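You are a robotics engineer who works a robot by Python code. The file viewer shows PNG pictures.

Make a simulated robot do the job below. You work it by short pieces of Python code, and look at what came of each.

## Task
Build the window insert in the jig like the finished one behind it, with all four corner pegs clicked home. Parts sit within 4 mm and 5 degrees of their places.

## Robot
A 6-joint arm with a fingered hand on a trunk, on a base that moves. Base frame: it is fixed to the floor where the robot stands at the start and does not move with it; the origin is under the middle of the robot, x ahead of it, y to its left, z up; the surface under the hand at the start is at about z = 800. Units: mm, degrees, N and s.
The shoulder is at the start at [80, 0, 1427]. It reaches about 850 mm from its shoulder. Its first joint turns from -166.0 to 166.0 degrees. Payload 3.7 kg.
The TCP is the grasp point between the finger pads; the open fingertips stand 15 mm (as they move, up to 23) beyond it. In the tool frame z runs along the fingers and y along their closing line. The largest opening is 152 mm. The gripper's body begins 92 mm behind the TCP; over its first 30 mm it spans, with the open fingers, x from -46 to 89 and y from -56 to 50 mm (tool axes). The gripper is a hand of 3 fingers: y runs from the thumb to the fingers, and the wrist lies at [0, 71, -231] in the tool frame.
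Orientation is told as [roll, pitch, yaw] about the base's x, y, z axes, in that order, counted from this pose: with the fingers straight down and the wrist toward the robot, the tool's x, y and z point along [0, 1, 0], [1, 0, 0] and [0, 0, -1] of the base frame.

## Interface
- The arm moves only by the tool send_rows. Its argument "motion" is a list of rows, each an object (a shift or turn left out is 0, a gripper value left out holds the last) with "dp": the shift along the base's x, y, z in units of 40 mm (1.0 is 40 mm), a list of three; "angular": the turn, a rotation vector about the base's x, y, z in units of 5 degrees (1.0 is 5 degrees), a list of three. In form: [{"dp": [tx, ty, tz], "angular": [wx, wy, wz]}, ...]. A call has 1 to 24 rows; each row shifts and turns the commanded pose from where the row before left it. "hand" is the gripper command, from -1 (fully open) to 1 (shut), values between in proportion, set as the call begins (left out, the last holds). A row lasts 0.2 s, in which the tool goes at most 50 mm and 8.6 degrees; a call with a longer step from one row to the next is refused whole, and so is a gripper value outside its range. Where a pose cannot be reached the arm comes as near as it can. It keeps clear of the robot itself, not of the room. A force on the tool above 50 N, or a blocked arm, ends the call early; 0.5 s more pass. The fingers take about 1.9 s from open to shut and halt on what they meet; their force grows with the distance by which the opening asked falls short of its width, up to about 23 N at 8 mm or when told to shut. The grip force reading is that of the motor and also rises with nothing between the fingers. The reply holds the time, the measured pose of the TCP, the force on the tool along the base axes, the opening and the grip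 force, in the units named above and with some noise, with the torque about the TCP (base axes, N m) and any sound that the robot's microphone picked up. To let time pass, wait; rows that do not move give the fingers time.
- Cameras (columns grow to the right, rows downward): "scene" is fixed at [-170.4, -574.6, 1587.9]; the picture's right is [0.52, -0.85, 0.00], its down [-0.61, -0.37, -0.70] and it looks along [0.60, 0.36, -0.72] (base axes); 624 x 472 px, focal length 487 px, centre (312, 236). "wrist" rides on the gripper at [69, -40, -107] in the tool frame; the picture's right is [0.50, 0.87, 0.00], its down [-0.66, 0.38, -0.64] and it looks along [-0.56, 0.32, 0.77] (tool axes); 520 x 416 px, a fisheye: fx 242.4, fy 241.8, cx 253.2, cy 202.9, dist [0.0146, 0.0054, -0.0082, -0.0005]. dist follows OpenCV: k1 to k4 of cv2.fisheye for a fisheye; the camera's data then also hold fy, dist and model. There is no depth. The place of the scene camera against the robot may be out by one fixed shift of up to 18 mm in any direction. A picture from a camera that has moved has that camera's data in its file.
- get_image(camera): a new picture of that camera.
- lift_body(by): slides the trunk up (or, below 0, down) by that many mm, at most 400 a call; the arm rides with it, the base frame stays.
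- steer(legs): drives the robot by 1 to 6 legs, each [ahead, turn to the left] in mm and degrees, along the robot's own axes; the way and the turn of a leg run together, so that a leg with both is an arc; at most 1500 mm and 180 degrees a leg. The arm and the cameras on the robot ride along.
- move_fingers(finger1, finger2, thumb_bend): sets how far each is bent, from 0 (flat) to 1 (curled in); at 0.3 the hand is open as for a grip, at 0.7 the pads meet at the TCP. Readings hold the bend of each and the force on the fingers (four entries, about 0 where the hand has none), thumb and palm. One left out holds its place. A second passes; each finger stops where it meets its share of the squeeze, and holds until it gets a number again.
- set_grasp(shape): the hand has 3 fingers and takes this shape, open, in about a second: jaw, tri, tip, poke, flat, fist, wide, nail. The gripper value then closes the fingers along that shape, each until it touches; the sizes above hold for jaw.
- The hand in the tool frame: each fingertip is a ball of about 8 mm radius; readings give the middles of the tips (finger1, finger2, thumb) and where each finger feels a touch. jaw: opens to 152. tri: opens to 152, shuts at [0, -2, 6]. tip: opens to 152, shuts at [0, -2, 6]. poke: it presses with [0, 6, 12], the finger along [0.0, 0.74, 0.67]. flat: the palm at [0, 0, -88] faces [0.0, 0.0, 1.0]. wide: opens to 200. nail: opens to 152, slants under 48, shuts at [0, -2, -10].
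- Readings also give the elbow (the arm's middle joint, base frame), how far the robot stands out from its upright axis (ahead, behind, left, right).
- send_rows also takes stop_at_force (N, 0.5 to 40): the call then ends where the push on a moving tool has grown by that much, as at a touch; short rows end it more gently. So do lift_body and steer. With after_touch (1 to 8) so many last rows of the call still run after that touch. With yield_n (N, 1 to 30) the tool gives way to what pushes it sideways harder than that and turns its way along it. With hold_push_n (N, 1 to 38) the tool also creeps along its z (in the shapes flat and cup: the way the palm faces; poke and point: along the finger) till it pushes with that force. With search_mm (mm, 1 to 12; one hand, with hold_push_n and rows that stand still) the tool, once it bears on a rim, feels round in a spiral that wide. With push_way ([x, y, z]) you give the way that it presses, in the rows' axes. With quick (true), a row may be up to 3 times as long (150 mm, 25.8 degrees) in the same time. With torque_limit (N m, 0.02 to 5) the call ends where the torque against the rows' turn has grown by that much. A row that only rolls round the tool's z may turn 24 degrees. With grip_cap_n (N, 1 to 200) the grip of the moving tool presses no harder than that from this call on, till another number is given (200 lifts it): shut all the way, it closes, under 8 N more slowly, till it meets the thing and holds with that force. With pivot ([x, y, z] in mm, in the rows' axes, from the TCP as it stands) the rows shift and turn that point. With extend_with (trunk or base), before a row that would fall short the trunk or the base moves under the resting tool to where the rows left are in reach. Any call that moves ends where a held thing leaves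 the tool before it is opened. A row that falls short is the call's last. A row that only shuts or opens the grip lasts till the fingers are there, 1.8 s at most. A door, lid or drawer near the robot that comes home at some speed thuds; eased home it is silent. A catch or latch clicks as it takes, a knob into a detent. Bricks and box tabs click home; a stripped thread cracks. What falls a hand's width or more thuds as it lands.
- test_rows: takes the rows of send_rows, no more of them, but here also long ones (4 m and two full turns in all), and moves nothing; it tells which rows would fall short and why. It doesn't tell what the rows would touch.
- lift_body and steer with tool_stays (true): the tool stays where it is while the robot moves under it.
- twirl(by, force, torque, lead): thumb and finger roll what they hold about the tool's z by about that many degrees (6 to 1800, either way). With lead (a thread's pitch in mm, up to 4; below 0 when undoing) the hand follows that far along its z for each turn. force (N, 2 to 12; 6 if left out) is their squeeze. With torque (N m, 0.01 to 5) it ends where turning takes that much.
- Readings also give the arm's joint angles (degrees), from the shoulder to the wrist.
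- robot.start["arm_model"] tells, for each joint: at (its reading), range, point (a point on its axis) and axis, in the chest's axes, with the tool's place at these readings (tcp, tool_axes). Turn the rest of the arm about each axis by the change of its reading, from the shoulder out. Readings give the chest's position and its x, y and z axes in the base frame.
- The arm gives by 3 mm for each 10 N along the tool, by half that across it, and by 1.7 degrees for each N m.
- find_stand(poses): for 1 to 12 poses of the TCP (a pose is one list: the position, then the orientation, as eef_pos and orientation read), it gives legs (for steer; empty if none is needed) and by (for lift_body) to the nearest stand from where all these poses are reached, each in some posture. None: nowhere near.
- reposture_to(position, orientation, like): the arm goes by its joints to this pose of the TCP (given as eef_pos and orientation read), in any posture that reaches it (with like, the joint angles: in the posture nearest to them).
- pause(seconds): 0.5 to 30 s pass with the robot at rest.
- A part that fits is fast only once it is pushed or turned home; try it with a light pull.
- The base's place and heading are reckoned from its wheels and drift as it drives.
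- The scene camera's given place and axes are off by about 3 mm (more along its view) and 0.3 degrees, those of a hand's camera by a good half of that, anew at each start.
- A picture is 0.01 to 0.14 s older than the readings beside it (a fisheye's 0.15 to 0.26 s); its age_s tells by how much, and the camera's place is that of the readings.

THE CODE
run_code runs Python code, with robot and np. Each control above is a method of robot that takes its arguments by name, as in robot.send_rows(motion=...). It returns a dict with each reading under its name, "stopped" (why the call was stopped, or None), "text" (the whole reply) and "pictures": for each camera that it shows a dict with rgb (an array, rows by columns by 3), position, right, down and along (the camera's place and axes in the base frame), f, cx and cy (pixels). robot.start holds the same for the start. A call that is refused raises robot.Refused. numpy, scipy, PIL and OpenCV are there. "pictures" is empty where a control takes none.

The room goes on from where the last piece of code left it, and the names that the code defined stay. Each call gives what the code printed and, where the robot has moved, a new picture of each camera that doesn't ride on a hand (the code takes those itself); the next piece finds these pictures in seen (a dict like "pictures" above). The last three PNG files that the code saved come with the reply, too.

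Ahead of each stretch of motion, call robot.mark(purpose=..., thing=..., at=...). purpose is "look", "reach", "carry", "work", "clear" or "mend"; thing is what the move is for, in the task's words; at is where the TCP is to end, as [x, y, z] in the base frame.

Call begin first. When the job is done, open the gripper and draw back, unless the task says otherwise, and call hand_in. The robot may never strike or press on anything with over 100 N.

Request:
begin()

```text
The code runs in /workdir/runs/start0.
clock: 0.0
eef_pos: [512.5, -313.7, 1078.4]
orientation: [0.1, 0.1, 0.0]
ft_force: [-0.1, -0.1, -1.0]
ft_torque: [-0.01, -0.02, -0.01]
opening: 151.8
gripper_force: 0.0
shape: jaw
bend: [0.3, 0.3, 0.3]
finger forces: [0.0, 0.0, 0.0, 0.1, 0.1, 0.1]
fingertips: [[72.9, 41.9, 5.9], [-73.0, 41.4, 6.1], [0.0, -84.1, 6.1]]
joint angles: [31.9, 77.7, 0.0, 2.3, -21.8, -113.9, -34.7]
elbow: [367.8, -178.9, 1388.5]
trunk travel left (down, up): [-788.0, 52.0]
robot x, y, heading: [-2.6, 2.8, 0.1]
stands out: [645.0, 268.0, 304.0, 399.0]
chest position: [-0.5, -1.4, 1426.6]
chest axes: [[1.0, 0.0, 0.0], [0.0, 1.0, 0.0001], [0.0, -0.0001, 1.0]]
at 0 s; pictures: scene
```

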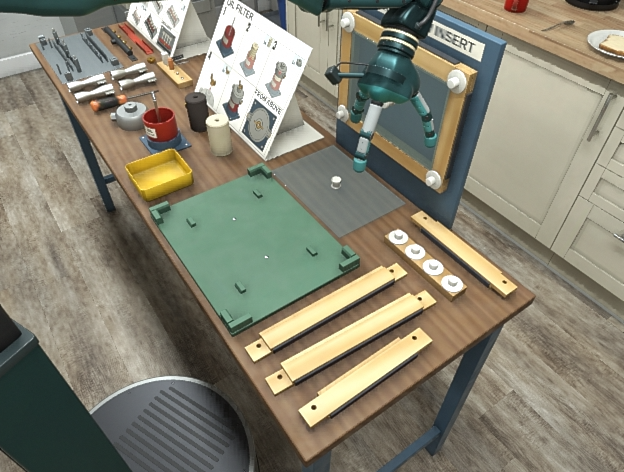

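```python
import numpy as np, cv2, json
from PIL import Image
print(robot.start.keys())
for k,v in robot.start.items():
    if k not in('pictures','text'): print(k,v)
s=robot.get_image(camera="scene")
w=robot.get_image(camera="wrist")
print(w['text'])
for n,r in (('scene',s),('wrist',w)):
    p=r['pictures'][n]
    print({k:v for k,v in p.items() if k!='rgb'})
S0=s['pictures']['scene']; W0=w['pictures']['wrist']
Image.fromarray(S0['rgb']).resize((1872,1416),Image.LANCZOS).save('s0.png')
Image.fromarray(W0['rgb']).resize((1560,1248),Image.LANCZOS).save('w0.png')
```

```text
dict_keys(['stopped', 'text', 'clock', 'eef_pos', 'orientation', 'ft_force', 'ft_torque', 'opening', 'gripper_force', 'shape', 'bend', 'finger forces', 'fingertips', 'joint angles', 'elbow', 'trunk travel left (down, up)', 'robot x, y, heading', 'stands out', 'chest position', 'chest axes', 'pictures', 'arm_model'])
stopped None
clock 0.0
eef_pos [512.5, -313.7, 1078.4]
orientation [0.1, 0.1, 0.0]
ft_force [-0.1, -0.1, -1.0]
ft_torque [-0.01, -0.02, -0.01]
opening 151.8
gripper_force 0.0
shape jaw
bend [0.3, 0.3, 0.3]
finger forces [0.0, 0.0, 0.0, 0.1, 0.1, 0.1]
fingertips [[72.9, 41.9, 5.9], [-73.0, 41.4, 6.1], [0.0, -84.1, 6.1]]
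joint angles [31.9, 77.7, 0.0, 2.3, -21.8, -113.9, -34.7]
elbow [367.8, -178.9, 1388.5]
trunk travel left (down, up) [-788.0, 52.0]
robot x, y, heading [-2.6, 2.8, 0.1]
stands out [645.0, 268.0, 304.0, 399.0]
chest position [-0.5, -1.4, 1426.6]
chest axes [[1.0, 0.0, 0.0], [0.0, 1.0, 0.0001], [0.0, -0.0001, 1.0]]
arm_model {'at': [31.94, 77.71, 0.0, 2.29, -21.83, -113.92, -34.74], 'range': [[-164.0, 164.0], [-66.0, 124.0], [0.0, 0.0], [2.0, 147.0], [-164.0, 164.0], [-115.0, 55.0], [-172.0, 172.0]], 'point': [[79.9, 0.2, 98.3], [79.9, 0.2, 0.1], [164.8, -52.7, -21.7], [369.3, -180.2, -38.3], [434.1, -220.6, -87.4], [582.8, -313.3, -118.3], [537.8, -313.2, -171.9]], 'axis': [[0.0, -0.0001, -1.0], [-0.529, -0.8486, 0.0001], [0.0, 0.0, 0.0], [-0.529, -0.8486, 0.0001], [0.8358, -0.5209, -0.1736], [-0.4362, -0.8219, 0.3663], [-0.6438, 0.0006, -0.7652]], 'slides': [False, False, False, False, False, False, False], 'tcp': [511.8, -313.1, -348.8], 'tool_axes': [[0.0002, 1.0, 0.0006], [1.0, -0.0002, -0.0013], [-0.0013, 0.0006, -1.0]]}
taken
{'position': array([-170.4, -574.6, 1587.9]), 'right': array([ 0.5208, -0.8537,  0.    ]), 'down': array([-0.6108, -0.3726, -0.6987]), 'along': array([ 0.5964,  0.3639, -0.7155]), 'f': 486.8, 'cx': 312.0, 'cy': 236.0, 'age_s': 0.034}
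{'position': array([ 472. , -244.8, 1185.2]), 'right': array([ 0.8661,  0.5   , -0.001 ]), 'down': array([ 0.3833, -0.6627,  0.6434]), 'along': array([ 0.3209, -0.5576, -0.7655]), 'f': 242.4, 'cx': 253.2, 'cy': 202.9, 'fy': 241.8, 'dist': array([ 0.0146,  0.0054, -0.0082, -0.0005]), 'model': 'fisheye', 'age_s': 0.229}
at 0 s; pictures: s0.png, w0.png
```

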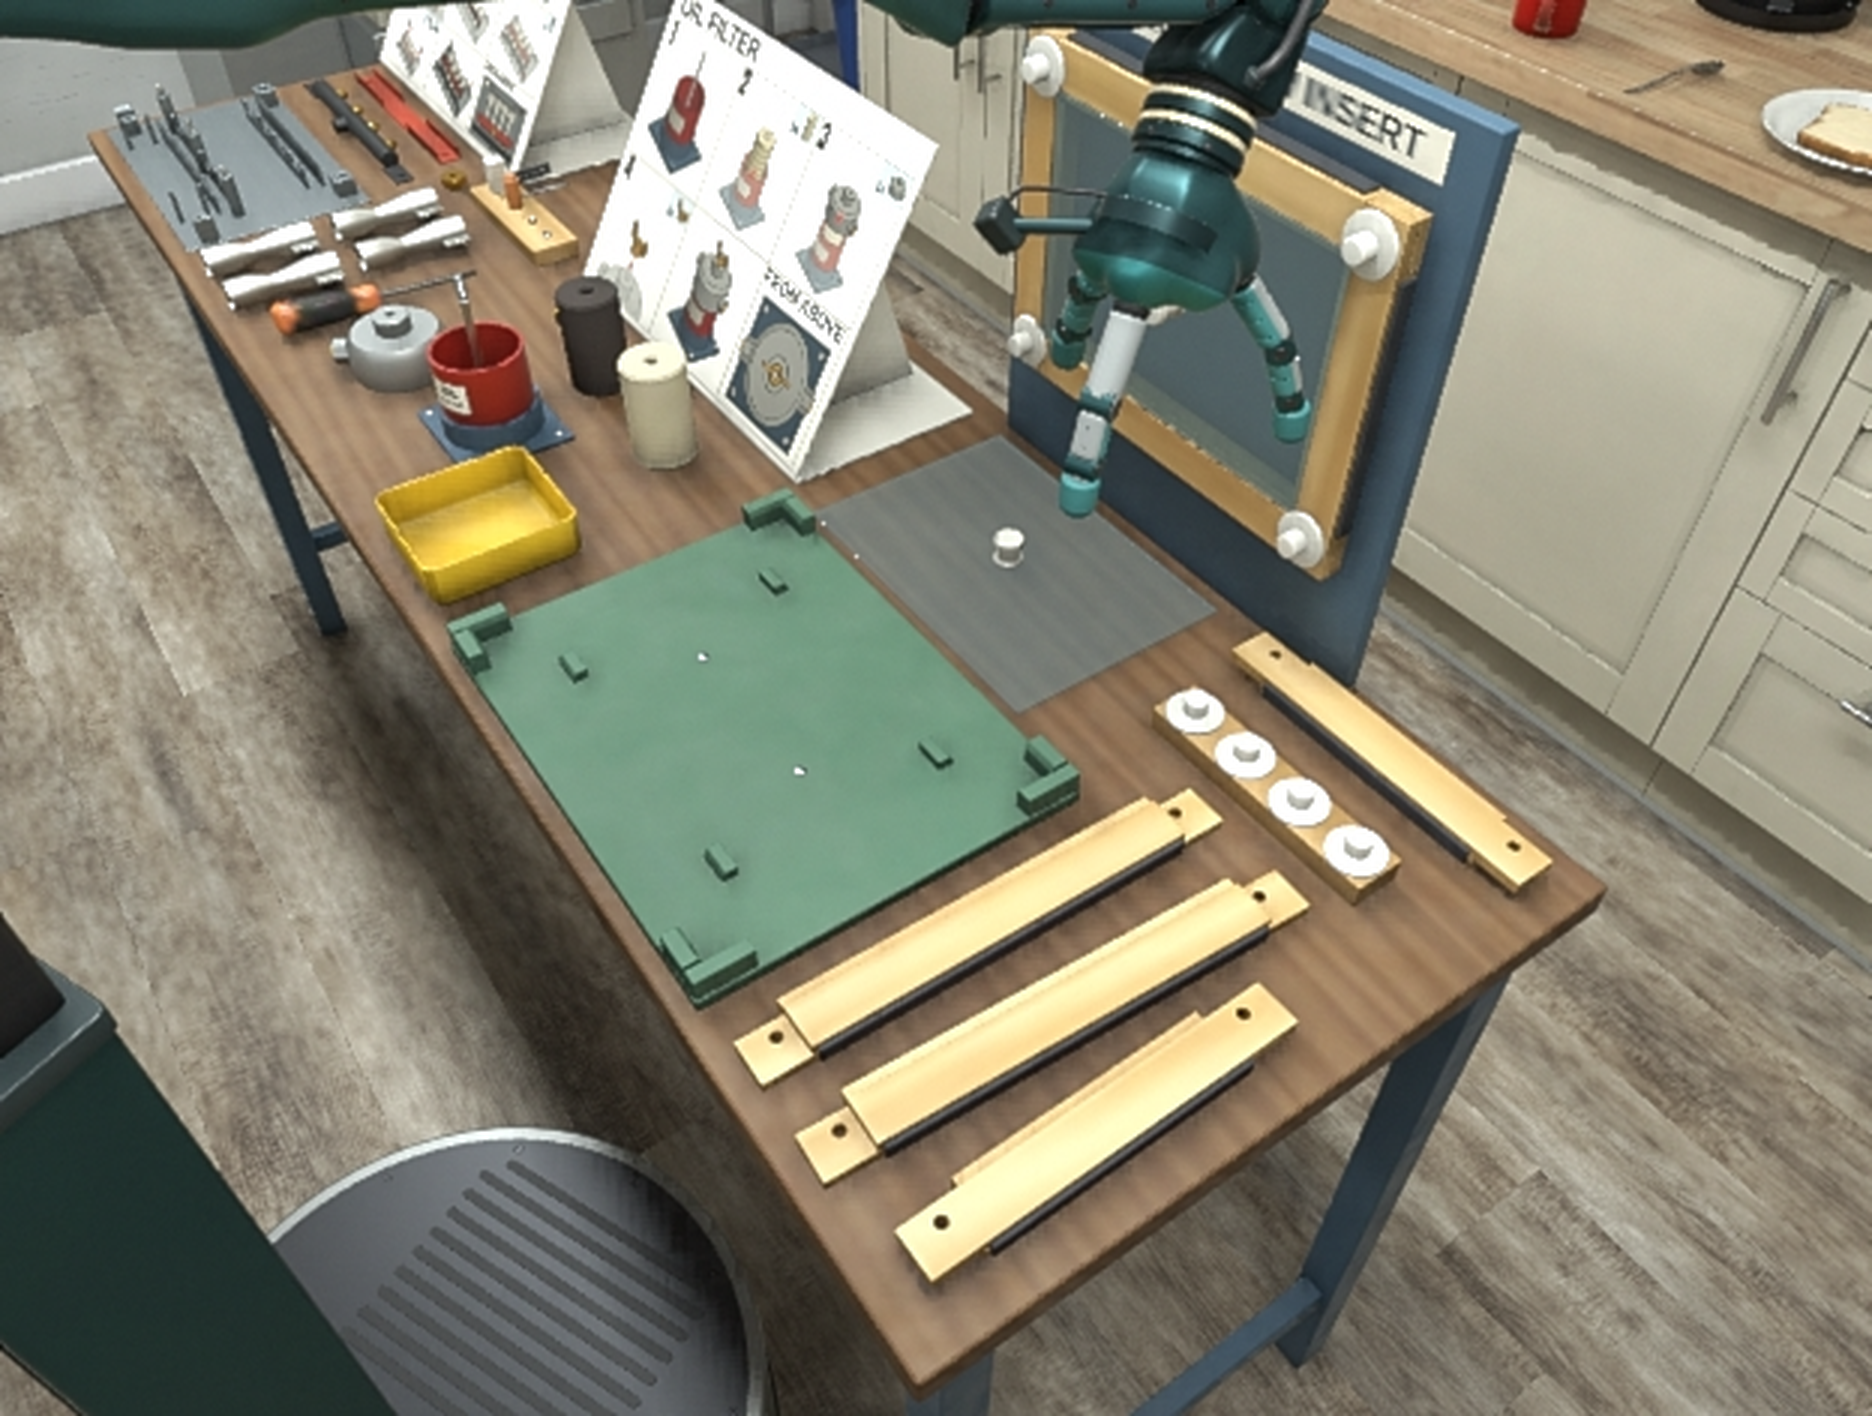

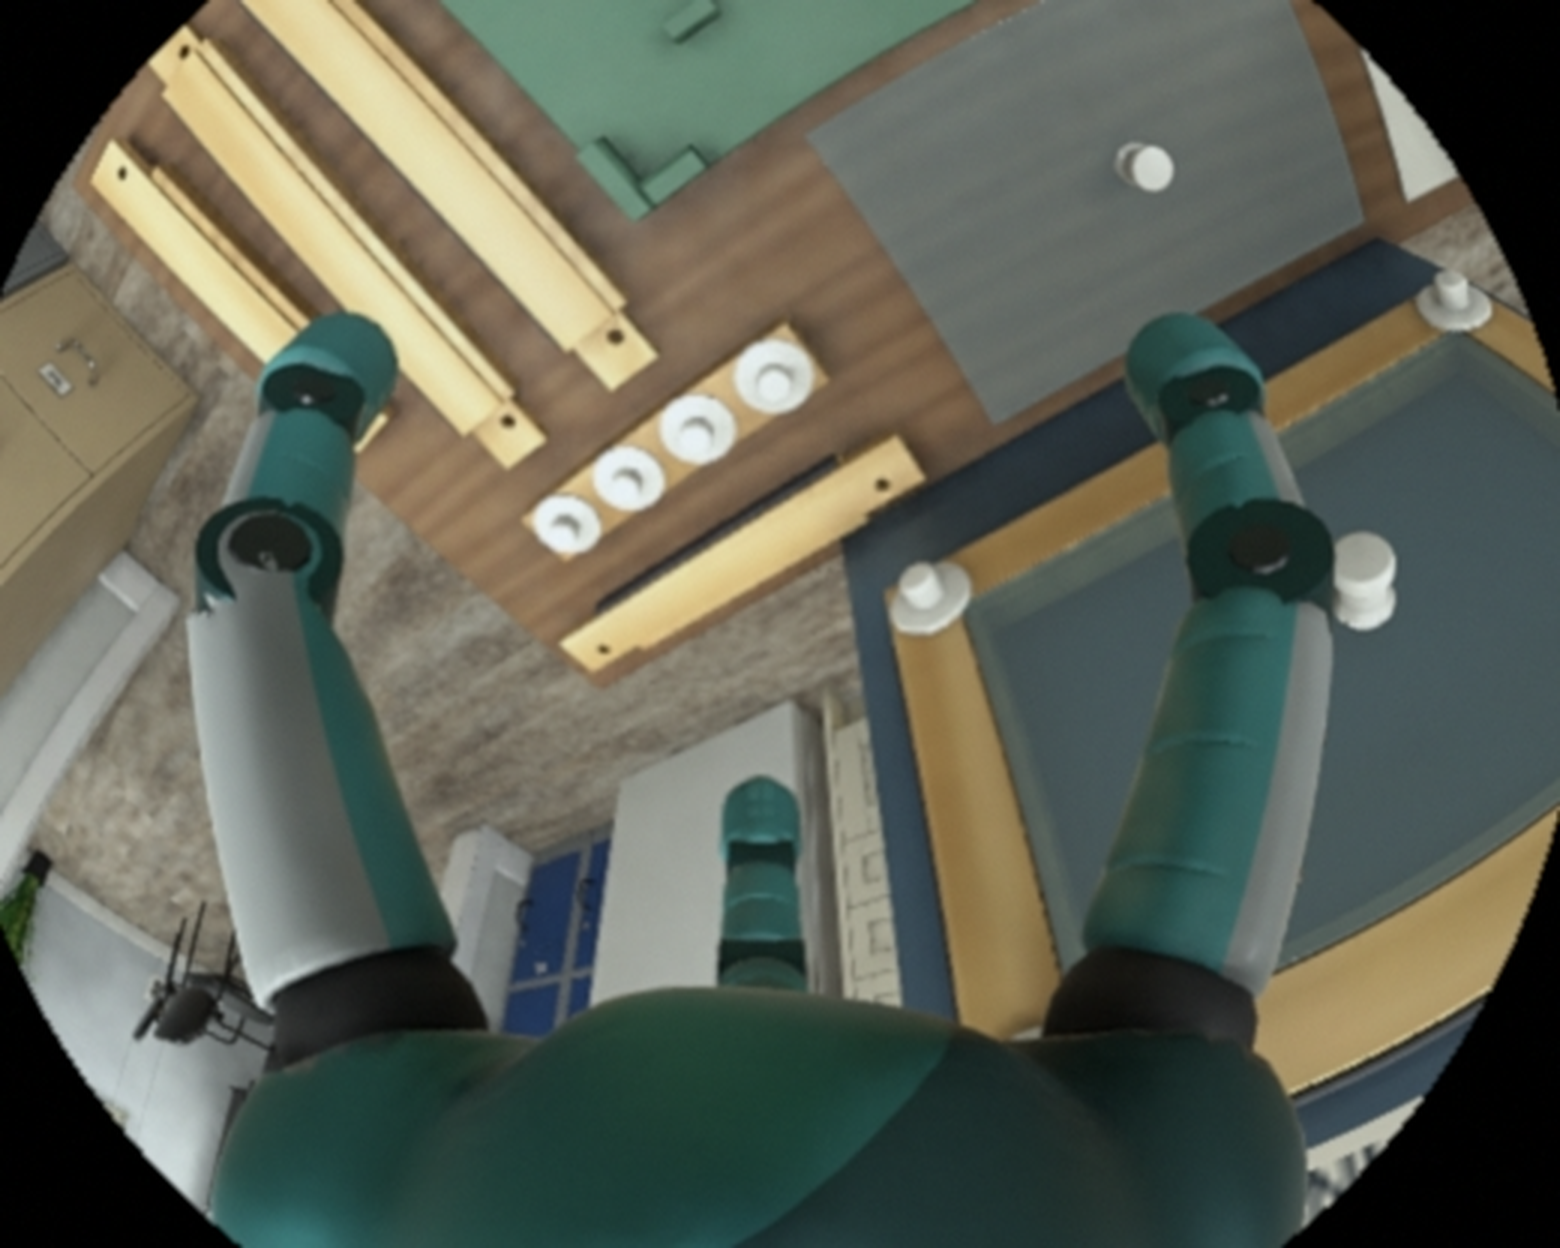

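```python
def grab(cam,n=6):
    ps=[robot.get_image(camera=cam)['pictures'][cam] for i in range(n)]
    p=dict(ps[-1]); p['rgb']=np.mean([q['rgb'].astype(float) for q in ps],0).round().astype(np.uint8)
    for k in ('position','right','down','along'): p[k]=np.mean([q[k] for q in ps],0)
    return p
def crop(p,x0,y0,x1,y1,s,name,grid=None):
    im=Image.fromarray(p['rgb']).crop((x0,y0,x1,y1)).resize((int((x1-x0)*s),int((y1-y0)*s)),Image.BICUBIC)
    im.save(name); return im
S0=grab('scene',10); W0=grab('wrist',10)
crop(S0,230,240,460,440,7,'a.png')
crop(S0,320,0,520,240,6,'b.png')
crop(S0,370,190,540,320,9,'c.png')
```

```text
at 0 s; pictures: a.png, b.png, c.png
```

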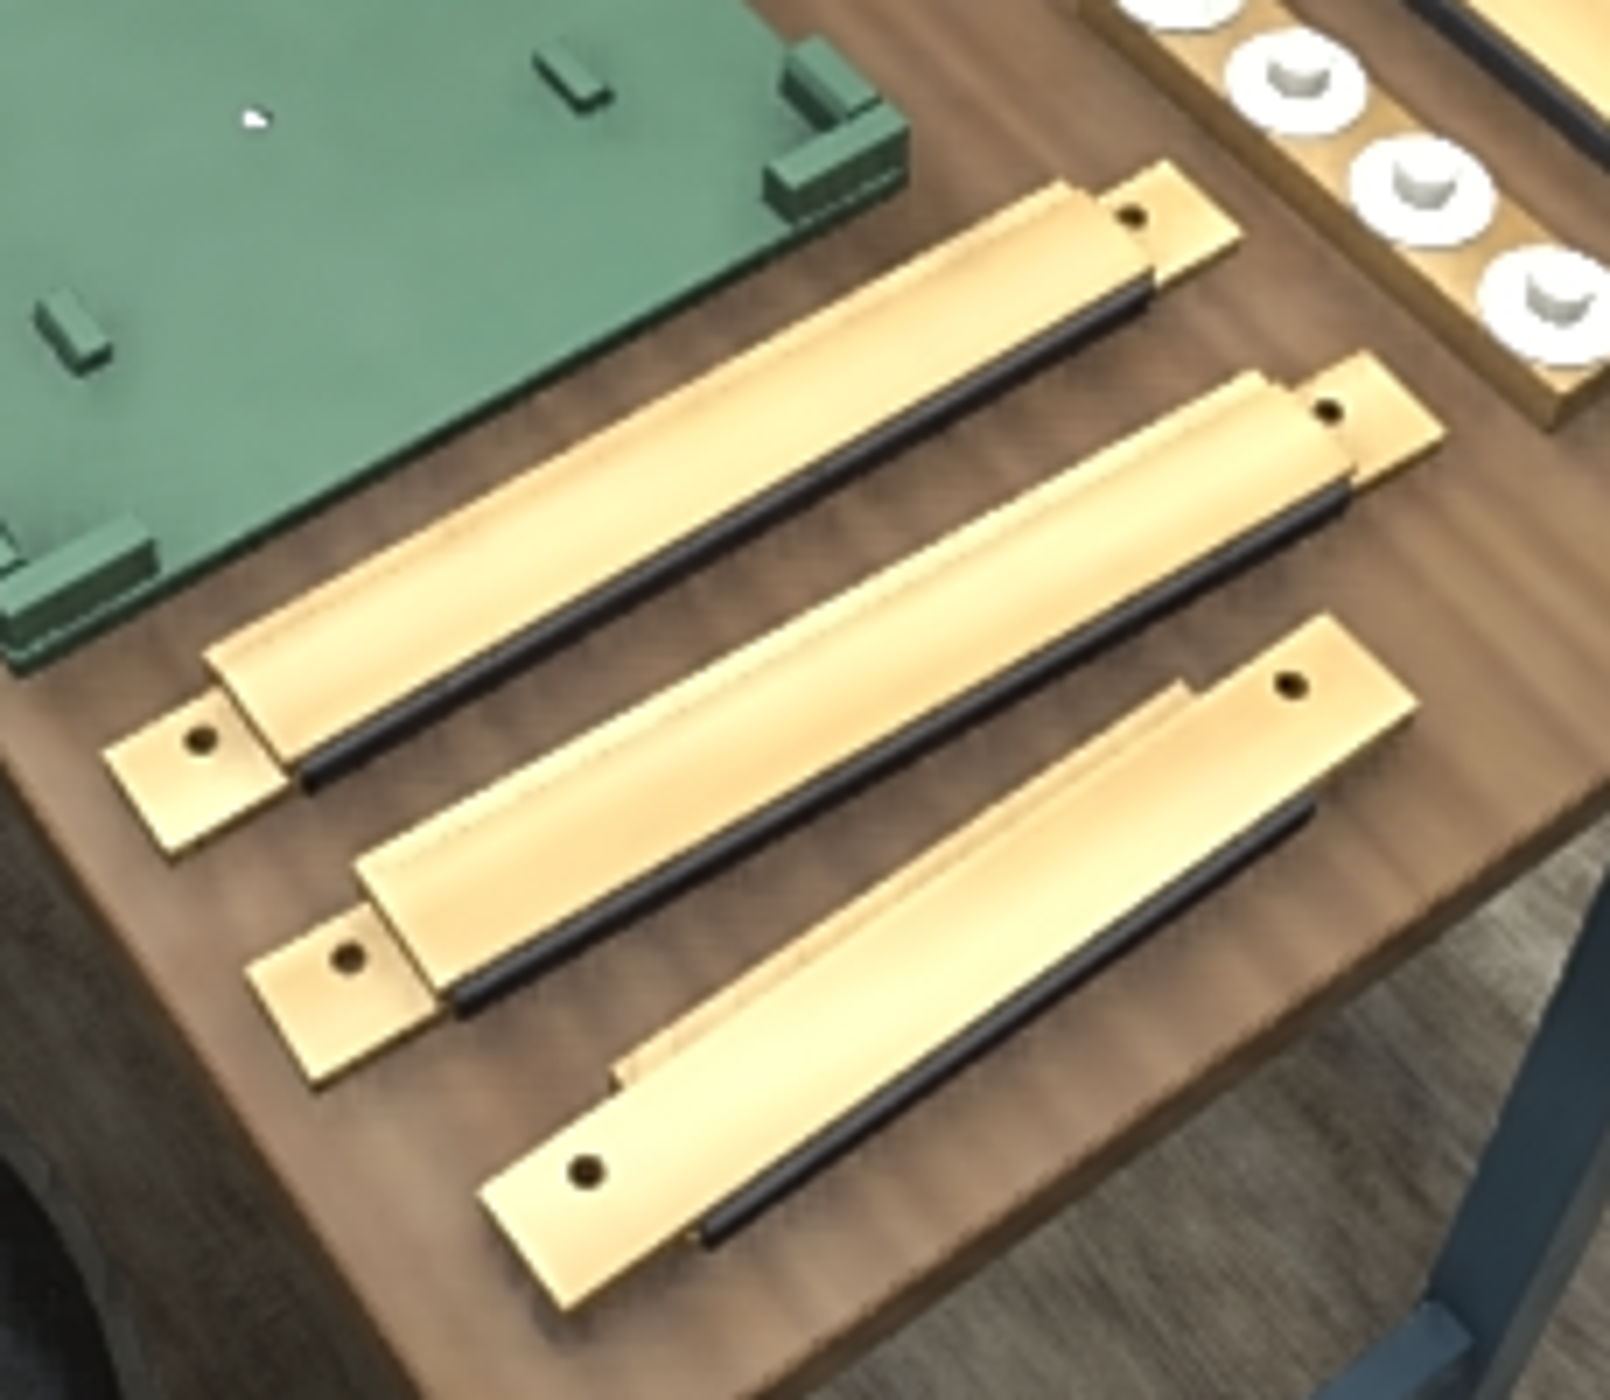

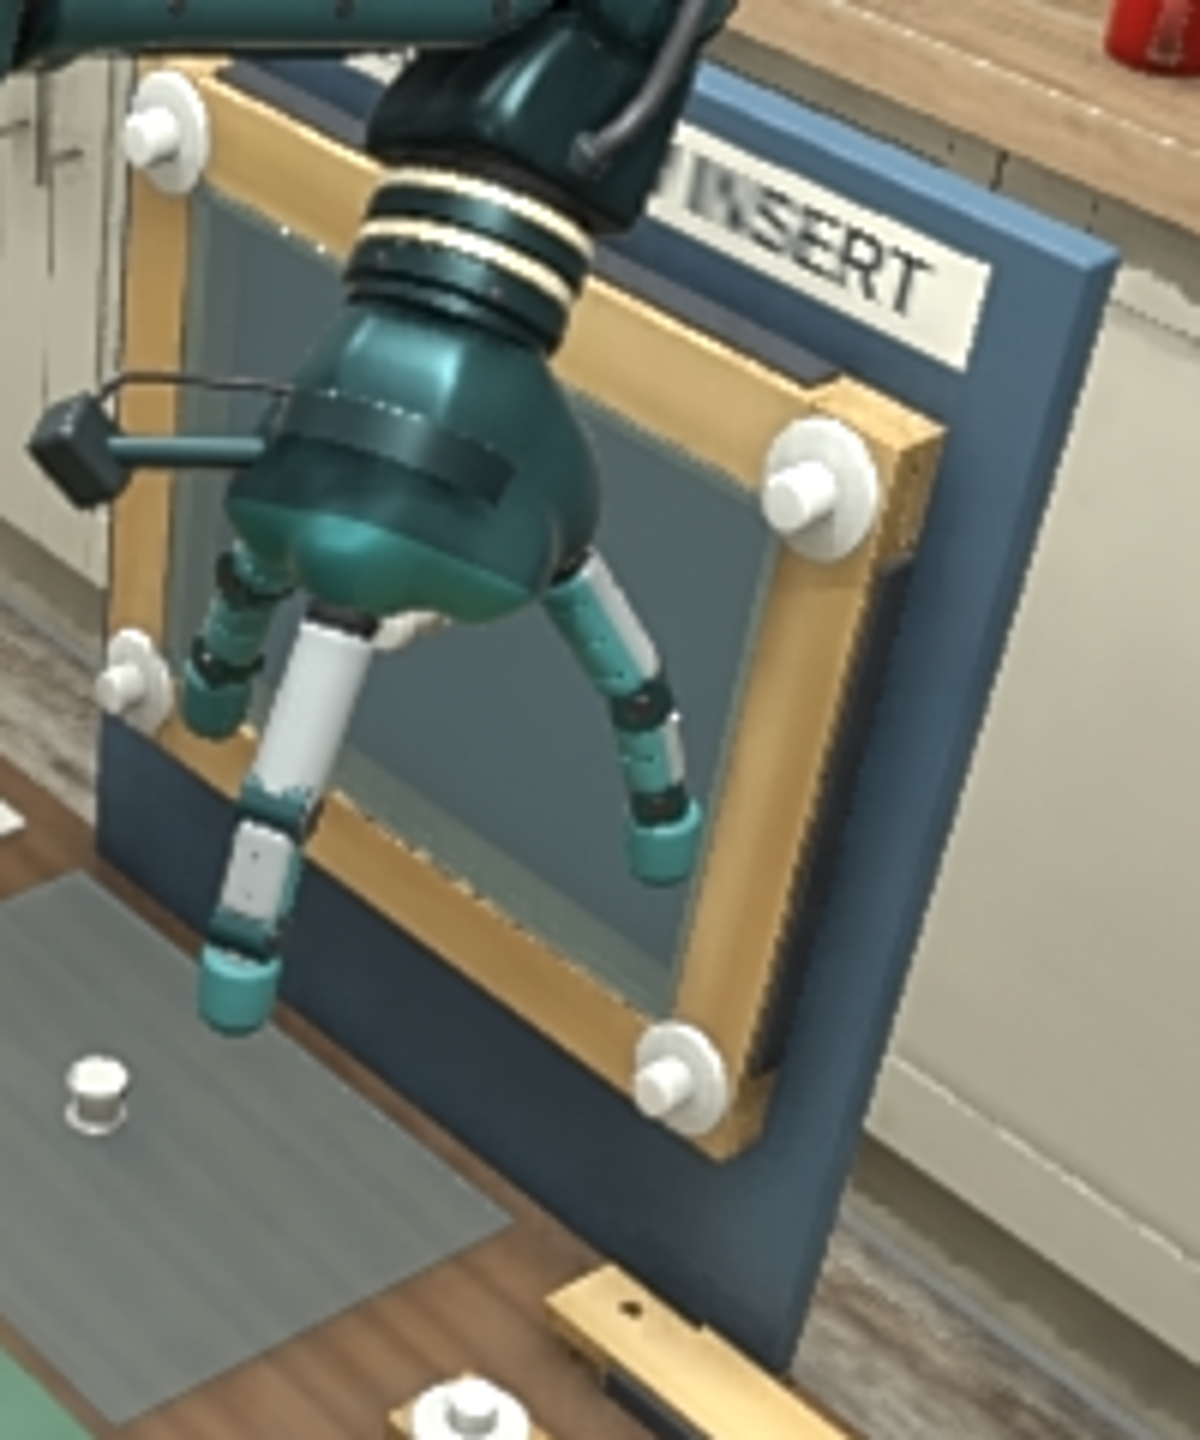

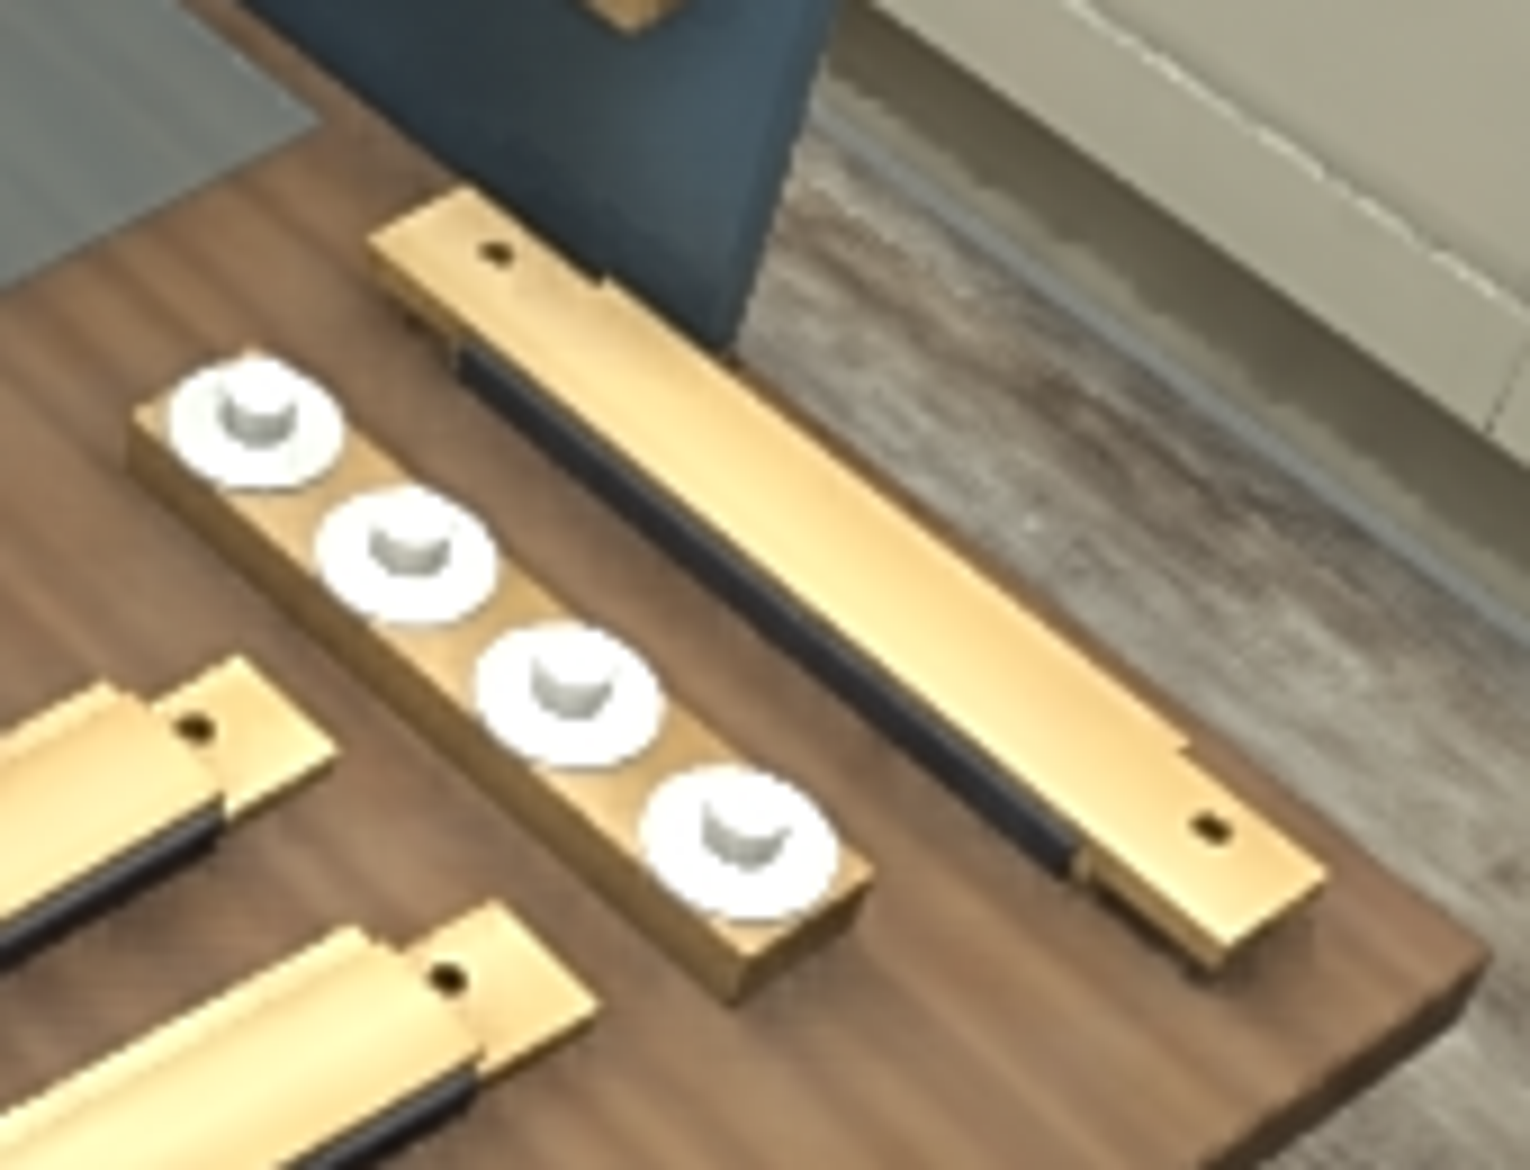

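```python
def proj(p,X):
    X=np.asarray(X,float); d=X-p['position']
    x=d@p['right']; y=d@p['down']; z=d@p['along']
    if p.get('model')=='fisheye':
        r=np.hypot(x,y); th=np.arctan2(r,z); k=p['dist']
        td=th*(1+k[0]*th**2+k[1]*th**4+k[2]*th**6+k[3]*th**8)
        s=td/np.maximum(r,1e-9)
        return np.stack([p['f']*x*s+p['cx'],p['fy']*y*s+p['cy']],-1)
    return np.stack([p['f']*x/z+p['cx'],p['f']*y/z+p['cy']],-1)
def ray(p,u,v):
    if p.get('model')=='fisheye':
        a=(u-p['cx'])/p['f']; b=(v-p['cy'])/p['fy']; td=np.hypot(a,b); th=td; k=p['dist']
        for i in range(20): th=td/(1+k[0]*th**2+k[1]*th**4+k[2]*th**6+k[3]*th**8)
        d=np.array([a/td*np.sin(th),b/td*np.sin(th),np.cos(th)])
    else:
        d=np.array([(u-p['cx'])/p['f'],(v-p['cy'])/p['f'],1]); d/=np.linalg.norm(d)
    return d[0]*p['right']+d[1]*p['down']+d[2]*p['along']
def onz(p,u,v,z):
    d=ray(p,u,v); return p['position']+d*(z-p['position'][2])/d[2]
def tri(obs):
    A=np.zeros((3,3));b=np.zeros(3)
    for p,u,v in obs:
        d=ray(p,u,v); M=np.eye(3)-np.outer(d,d); A+=M;b+=M@p['position']
    X=np.linalg.solve(A,b)
    return X,[np.linalg.norm(np.cross(X-p['position'],ray(p,u,v))) for p,u,v in obs]
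def top(p,z,x0,x1,y0,y1,s,name=None,step=50,grid=True,gamma=1.0):
    # picture: up=+x, left=+y
    H=int((x1-x0)*s); Wd=int((y1-y0)*s)
    xs=x1-(np.arange(H)+.5)/s; ys=y1-(np.arange(Wd)+.5)/s
    X=np.stack(list(np.meshgrid(xs,ys,indexing='ij'))+[np.full((H,Wd),z)],-1)
    uv=proj(p,X).astype(np.float32)
    im=cv2.remap(p['rgb'],uv[...,0]+OFF,uv[...,1]+OFF,cv2.INTER_CUBIC)
    if gamma!=1: im=(255*(im/255.)**gamma).astype(np.uint8)
    if grid:
        ov=im.copy()
        for x in np.arange(np.ceil(x0/step)*step,x1,step):
            r=int(round((x1-x)*s-.5)); cv2.line(ov,(0,r),(Wd,r),(0,255,255),1); cv2.putText(im,str(int(x)),(2,r-2),0,.5,(255,0,0),1);cv2.putText(ov,str(int(x)),(2,r-2),0,.5,(255,0,0),1)
        for y in np.arange(np.ceil(y0/step)*step,y1,step):
            c=int(round((y1-y)*s-.5)); cv2.line(ov,(c,0),(c,H),(0,255,255),1); cv2.putText(im,str(int(y)),(c+2,12),0,.5,(255,0,0),1);cv2.putText(ov,str(int(y)),(c+2,12),0,.5,(255,0,0),1)
        im=cv2.addWeighted(im,.65,ov,.35,0)
    if name: Image.fromarray(im).save(name)
    return im
OFF=0.0
top(S0,800,100,750,-560,150,2,'a.png')
top(W0,800,100,750,-560,150,2,'b.png')
crop(W0,10,0,330,240,5,'c.png')
```

```text
at 0 s; pictures: a.png, b.png, c.png
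```

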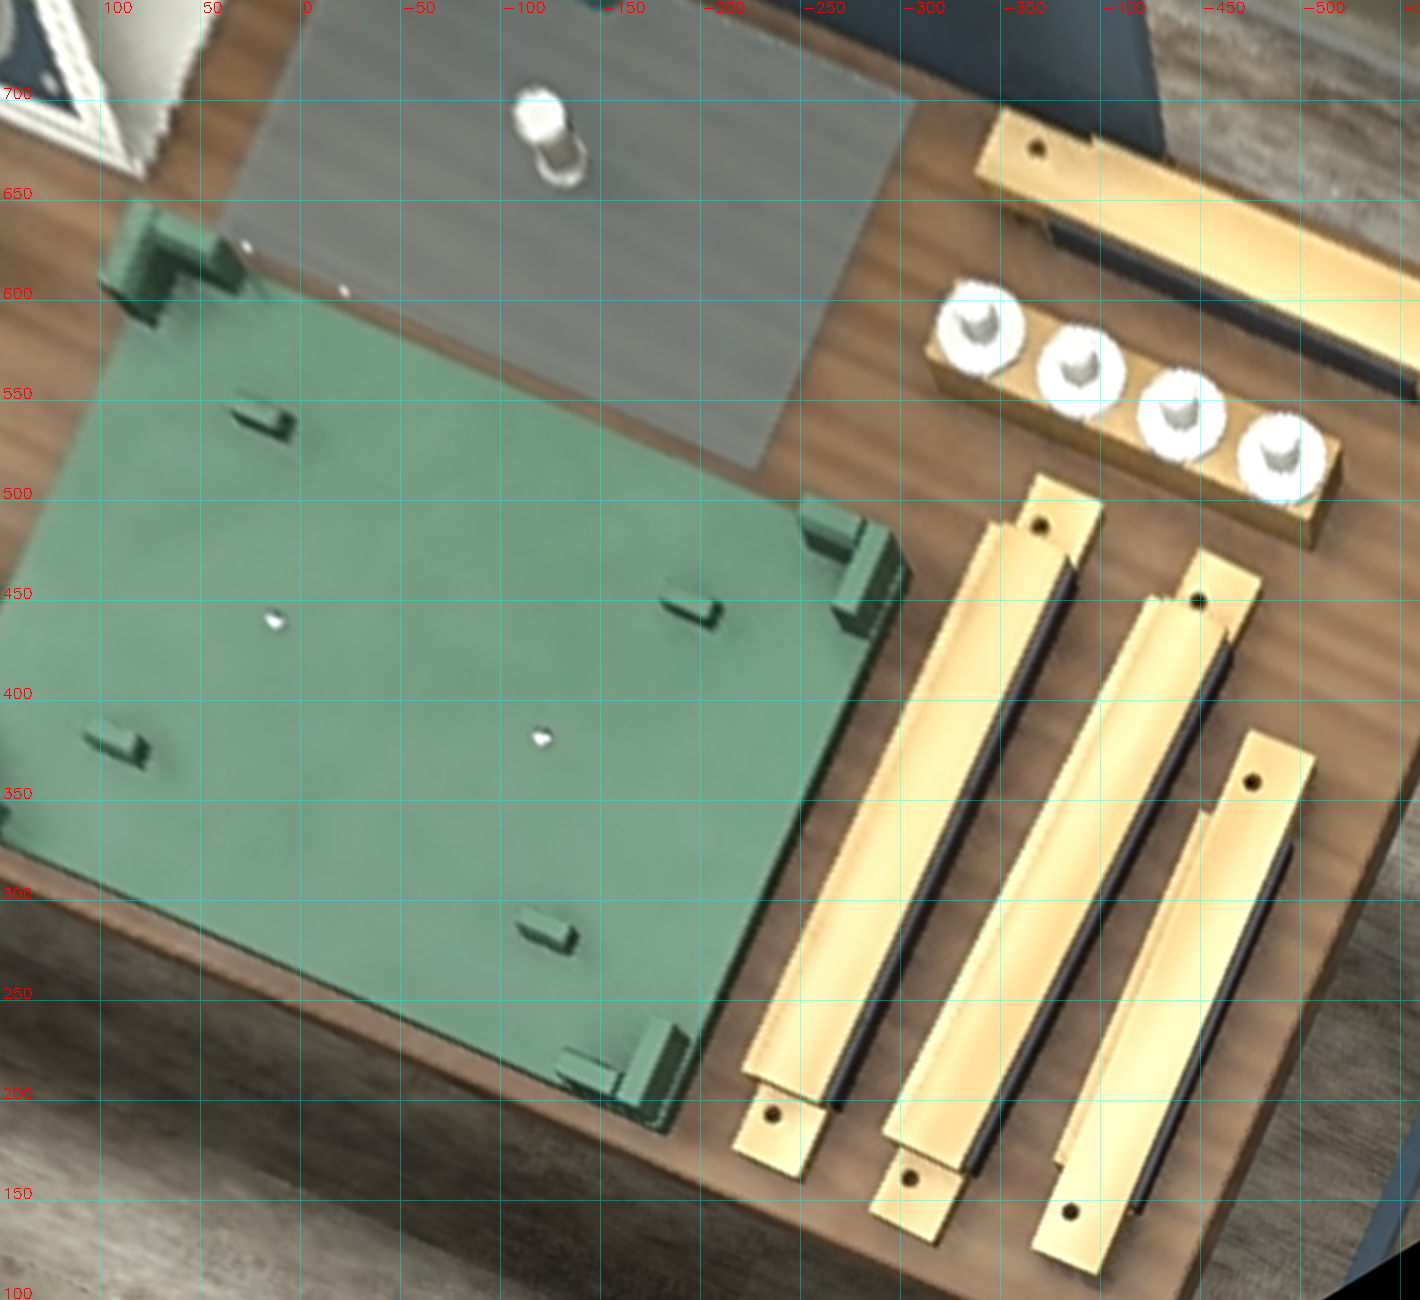

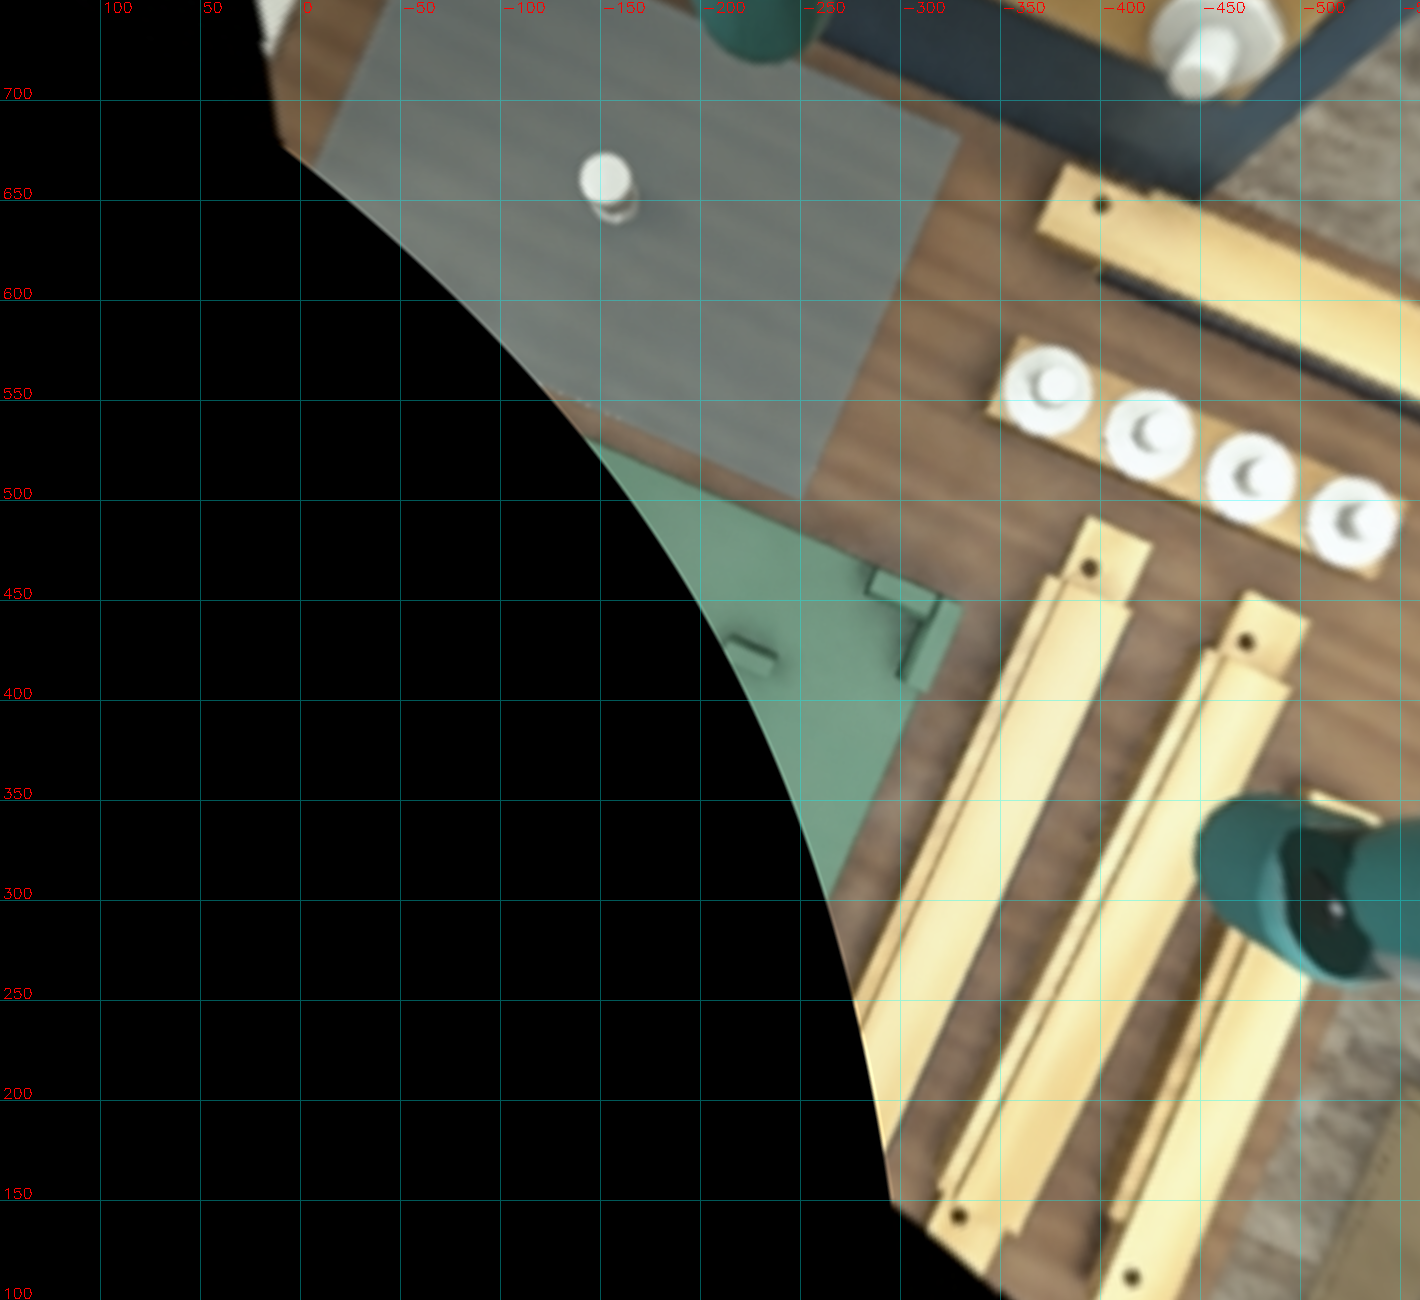

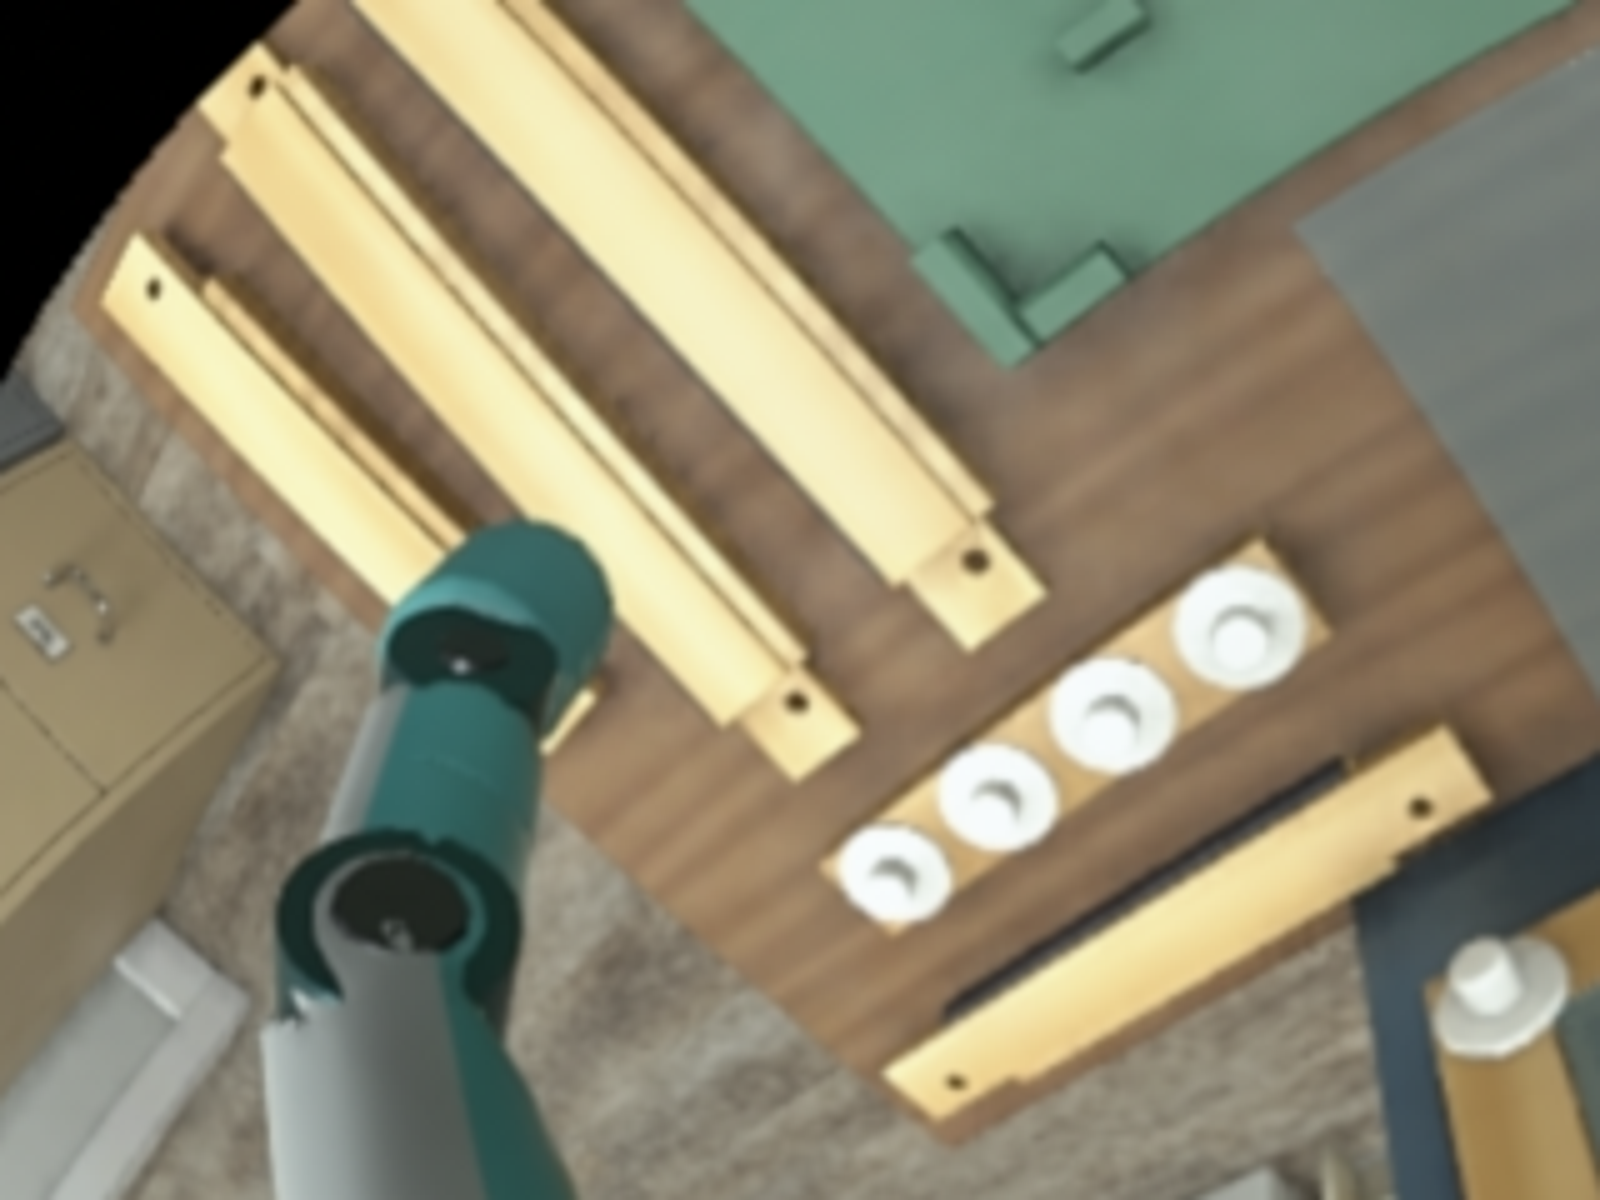

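```python
def blob(p,u,v,r=4,dark=True):
    g=p['rgb'].astype(float)[...,:2].mean(-1)
    for it in range(3):
        u0,v0=int(round(u)),int(round(v))
        P=g[v0-r:v0+r+1,u0-r:u0+r+1]
        if not dark: P=-P
        bg=np.median(np.r_[P[0],P[-1],P[:,0],P[:,-1]]); mn=P.min()
        w=np.clip(bg-0.25*(bg-mn)-P,0,None)
        yy,xx=np.mgrid[-r:r+1,-r:r+1]
        w=w*((xx**2+yy**2)<=r*r+1)
        u=u0+(w*xx).sum()/w.sum(); v=v0+(w*yy).sum()/w.sum()
    return u,v
hs={'L1n':(258.5,345.5),'L1f':(391.2,270.5),'L2n':(279.5,376.5),'L2f':(419.5,298.5),'S1n':(313.5,407),'S1f':(414,337.5),'S2l':(425,217.5),'S2r':(504.3,281.5)}
hw={'L1f':(204.5,111.8),'L2n':(61,16.8),'L2f':(169,140),'S1n':(40.3,57.5),'S2l':(293.6,161),'S2r':(200.7,216)}
hs={k:blob(S0,*v) for k,v in hs.items()}; hw={k:blob(W0,*v,r=3) for k,v in hw.items()}
for k in hw:
    print(k,np.round(hs[k],2),np.round(hw[k],2),tri([(S0,*hs[k]),(W0,*hw[k])]))
from scipy.spatial.transform import Rotation as Rot
R0=np.array([[0,1,0],[1,0,0],[0,0,-1.]]).T
def Rtool(o): return Rot.from_euler('xyz',o,degrees=True).as_matrix()@R0
st=robot.start
tips=np.array(st['eef_pos'])+np.array(st['fingertips'])@Rtool(st['orientation']).T
print(tips, proj(S0,tips), proj(W0,tips))
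im=np.array(Image.fromarray(S0['rgb']).crop((330,60,460,190)).resize((1300,1300),Image.BICUBIC))
for u,v in proj(S0,tips): cv2.circle(im,(int((u-330)*10),int((v-60)*10)),40,(255,0,0),2)
Image.fromarray(im).save('a.png')
im=np.array(Image.fromarray(W0['rgb']).resize((1560,1248),Image.BICUBIC))
for u,v in proj(W0,tips): cv2.circle(im,(int((u+.5)*3),int((v+.5)*3)),10,(255,0,0),2)
Image.fromarray(im).save('b.png')
```

```text
L1f [391.29 270.49] [204.7  111.74] (array([ 464.34683438, -380.26625315,  829.98388104]), [np.float64(3.3035534919049887), np.float64(3.3036516612516684)])
L2n [279.34 376.35] [61.03 16.81] (array([ 154.90386237, -318.71844439,  819.56000769]), [np.float64(7.315697861983132), np.float64(7.316005939879732)])
L2f [419.31 298.33] [168.89 139.94] (array([ 430.39733138, -455.10731108,  826.51912132]), [np.float64(2.3675134829856597), np.float64(2.367817823278755)])
S1n [313.24 406.97] [40.27 57.39] (array([ 135.02345006, -397.8660759 ,  828.78914521]), [np.float64(6.255079121737104), np.float64(6.255340933295778)])
S2l [424.83 217.63] [293.7  161.17] (array([ 625.68306509, -381.2576668 ,  847.33107556]), [np.float64(0.5238782327951089), np.float64(0.5219633043557549)])
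S2r [504.18 281.6 ] [200.77 216.05] (array([ 545.06549444, -581.90695169,  836.7106262 ]), [np.float64(0.7904234724549225), np.float64(0.7901964992022179)])
[[ 554.38986083 -240.7898136  1072.55412296]
 [ 553.88906809 -386.68924231 1072.10035321]
 [ 428.3894816  -313.6893535  1072.4468007 ]] [[360.81192123 126.75928326]
 [433.38643599 150.87895048]
 [364.8449174  175.03139564]] [[391.38993718 121.18839035]
 [253.31424038 267.69285534]
 [117.39923471 120.97013994]]
at 0 s; pictures: a.png, b.png
```

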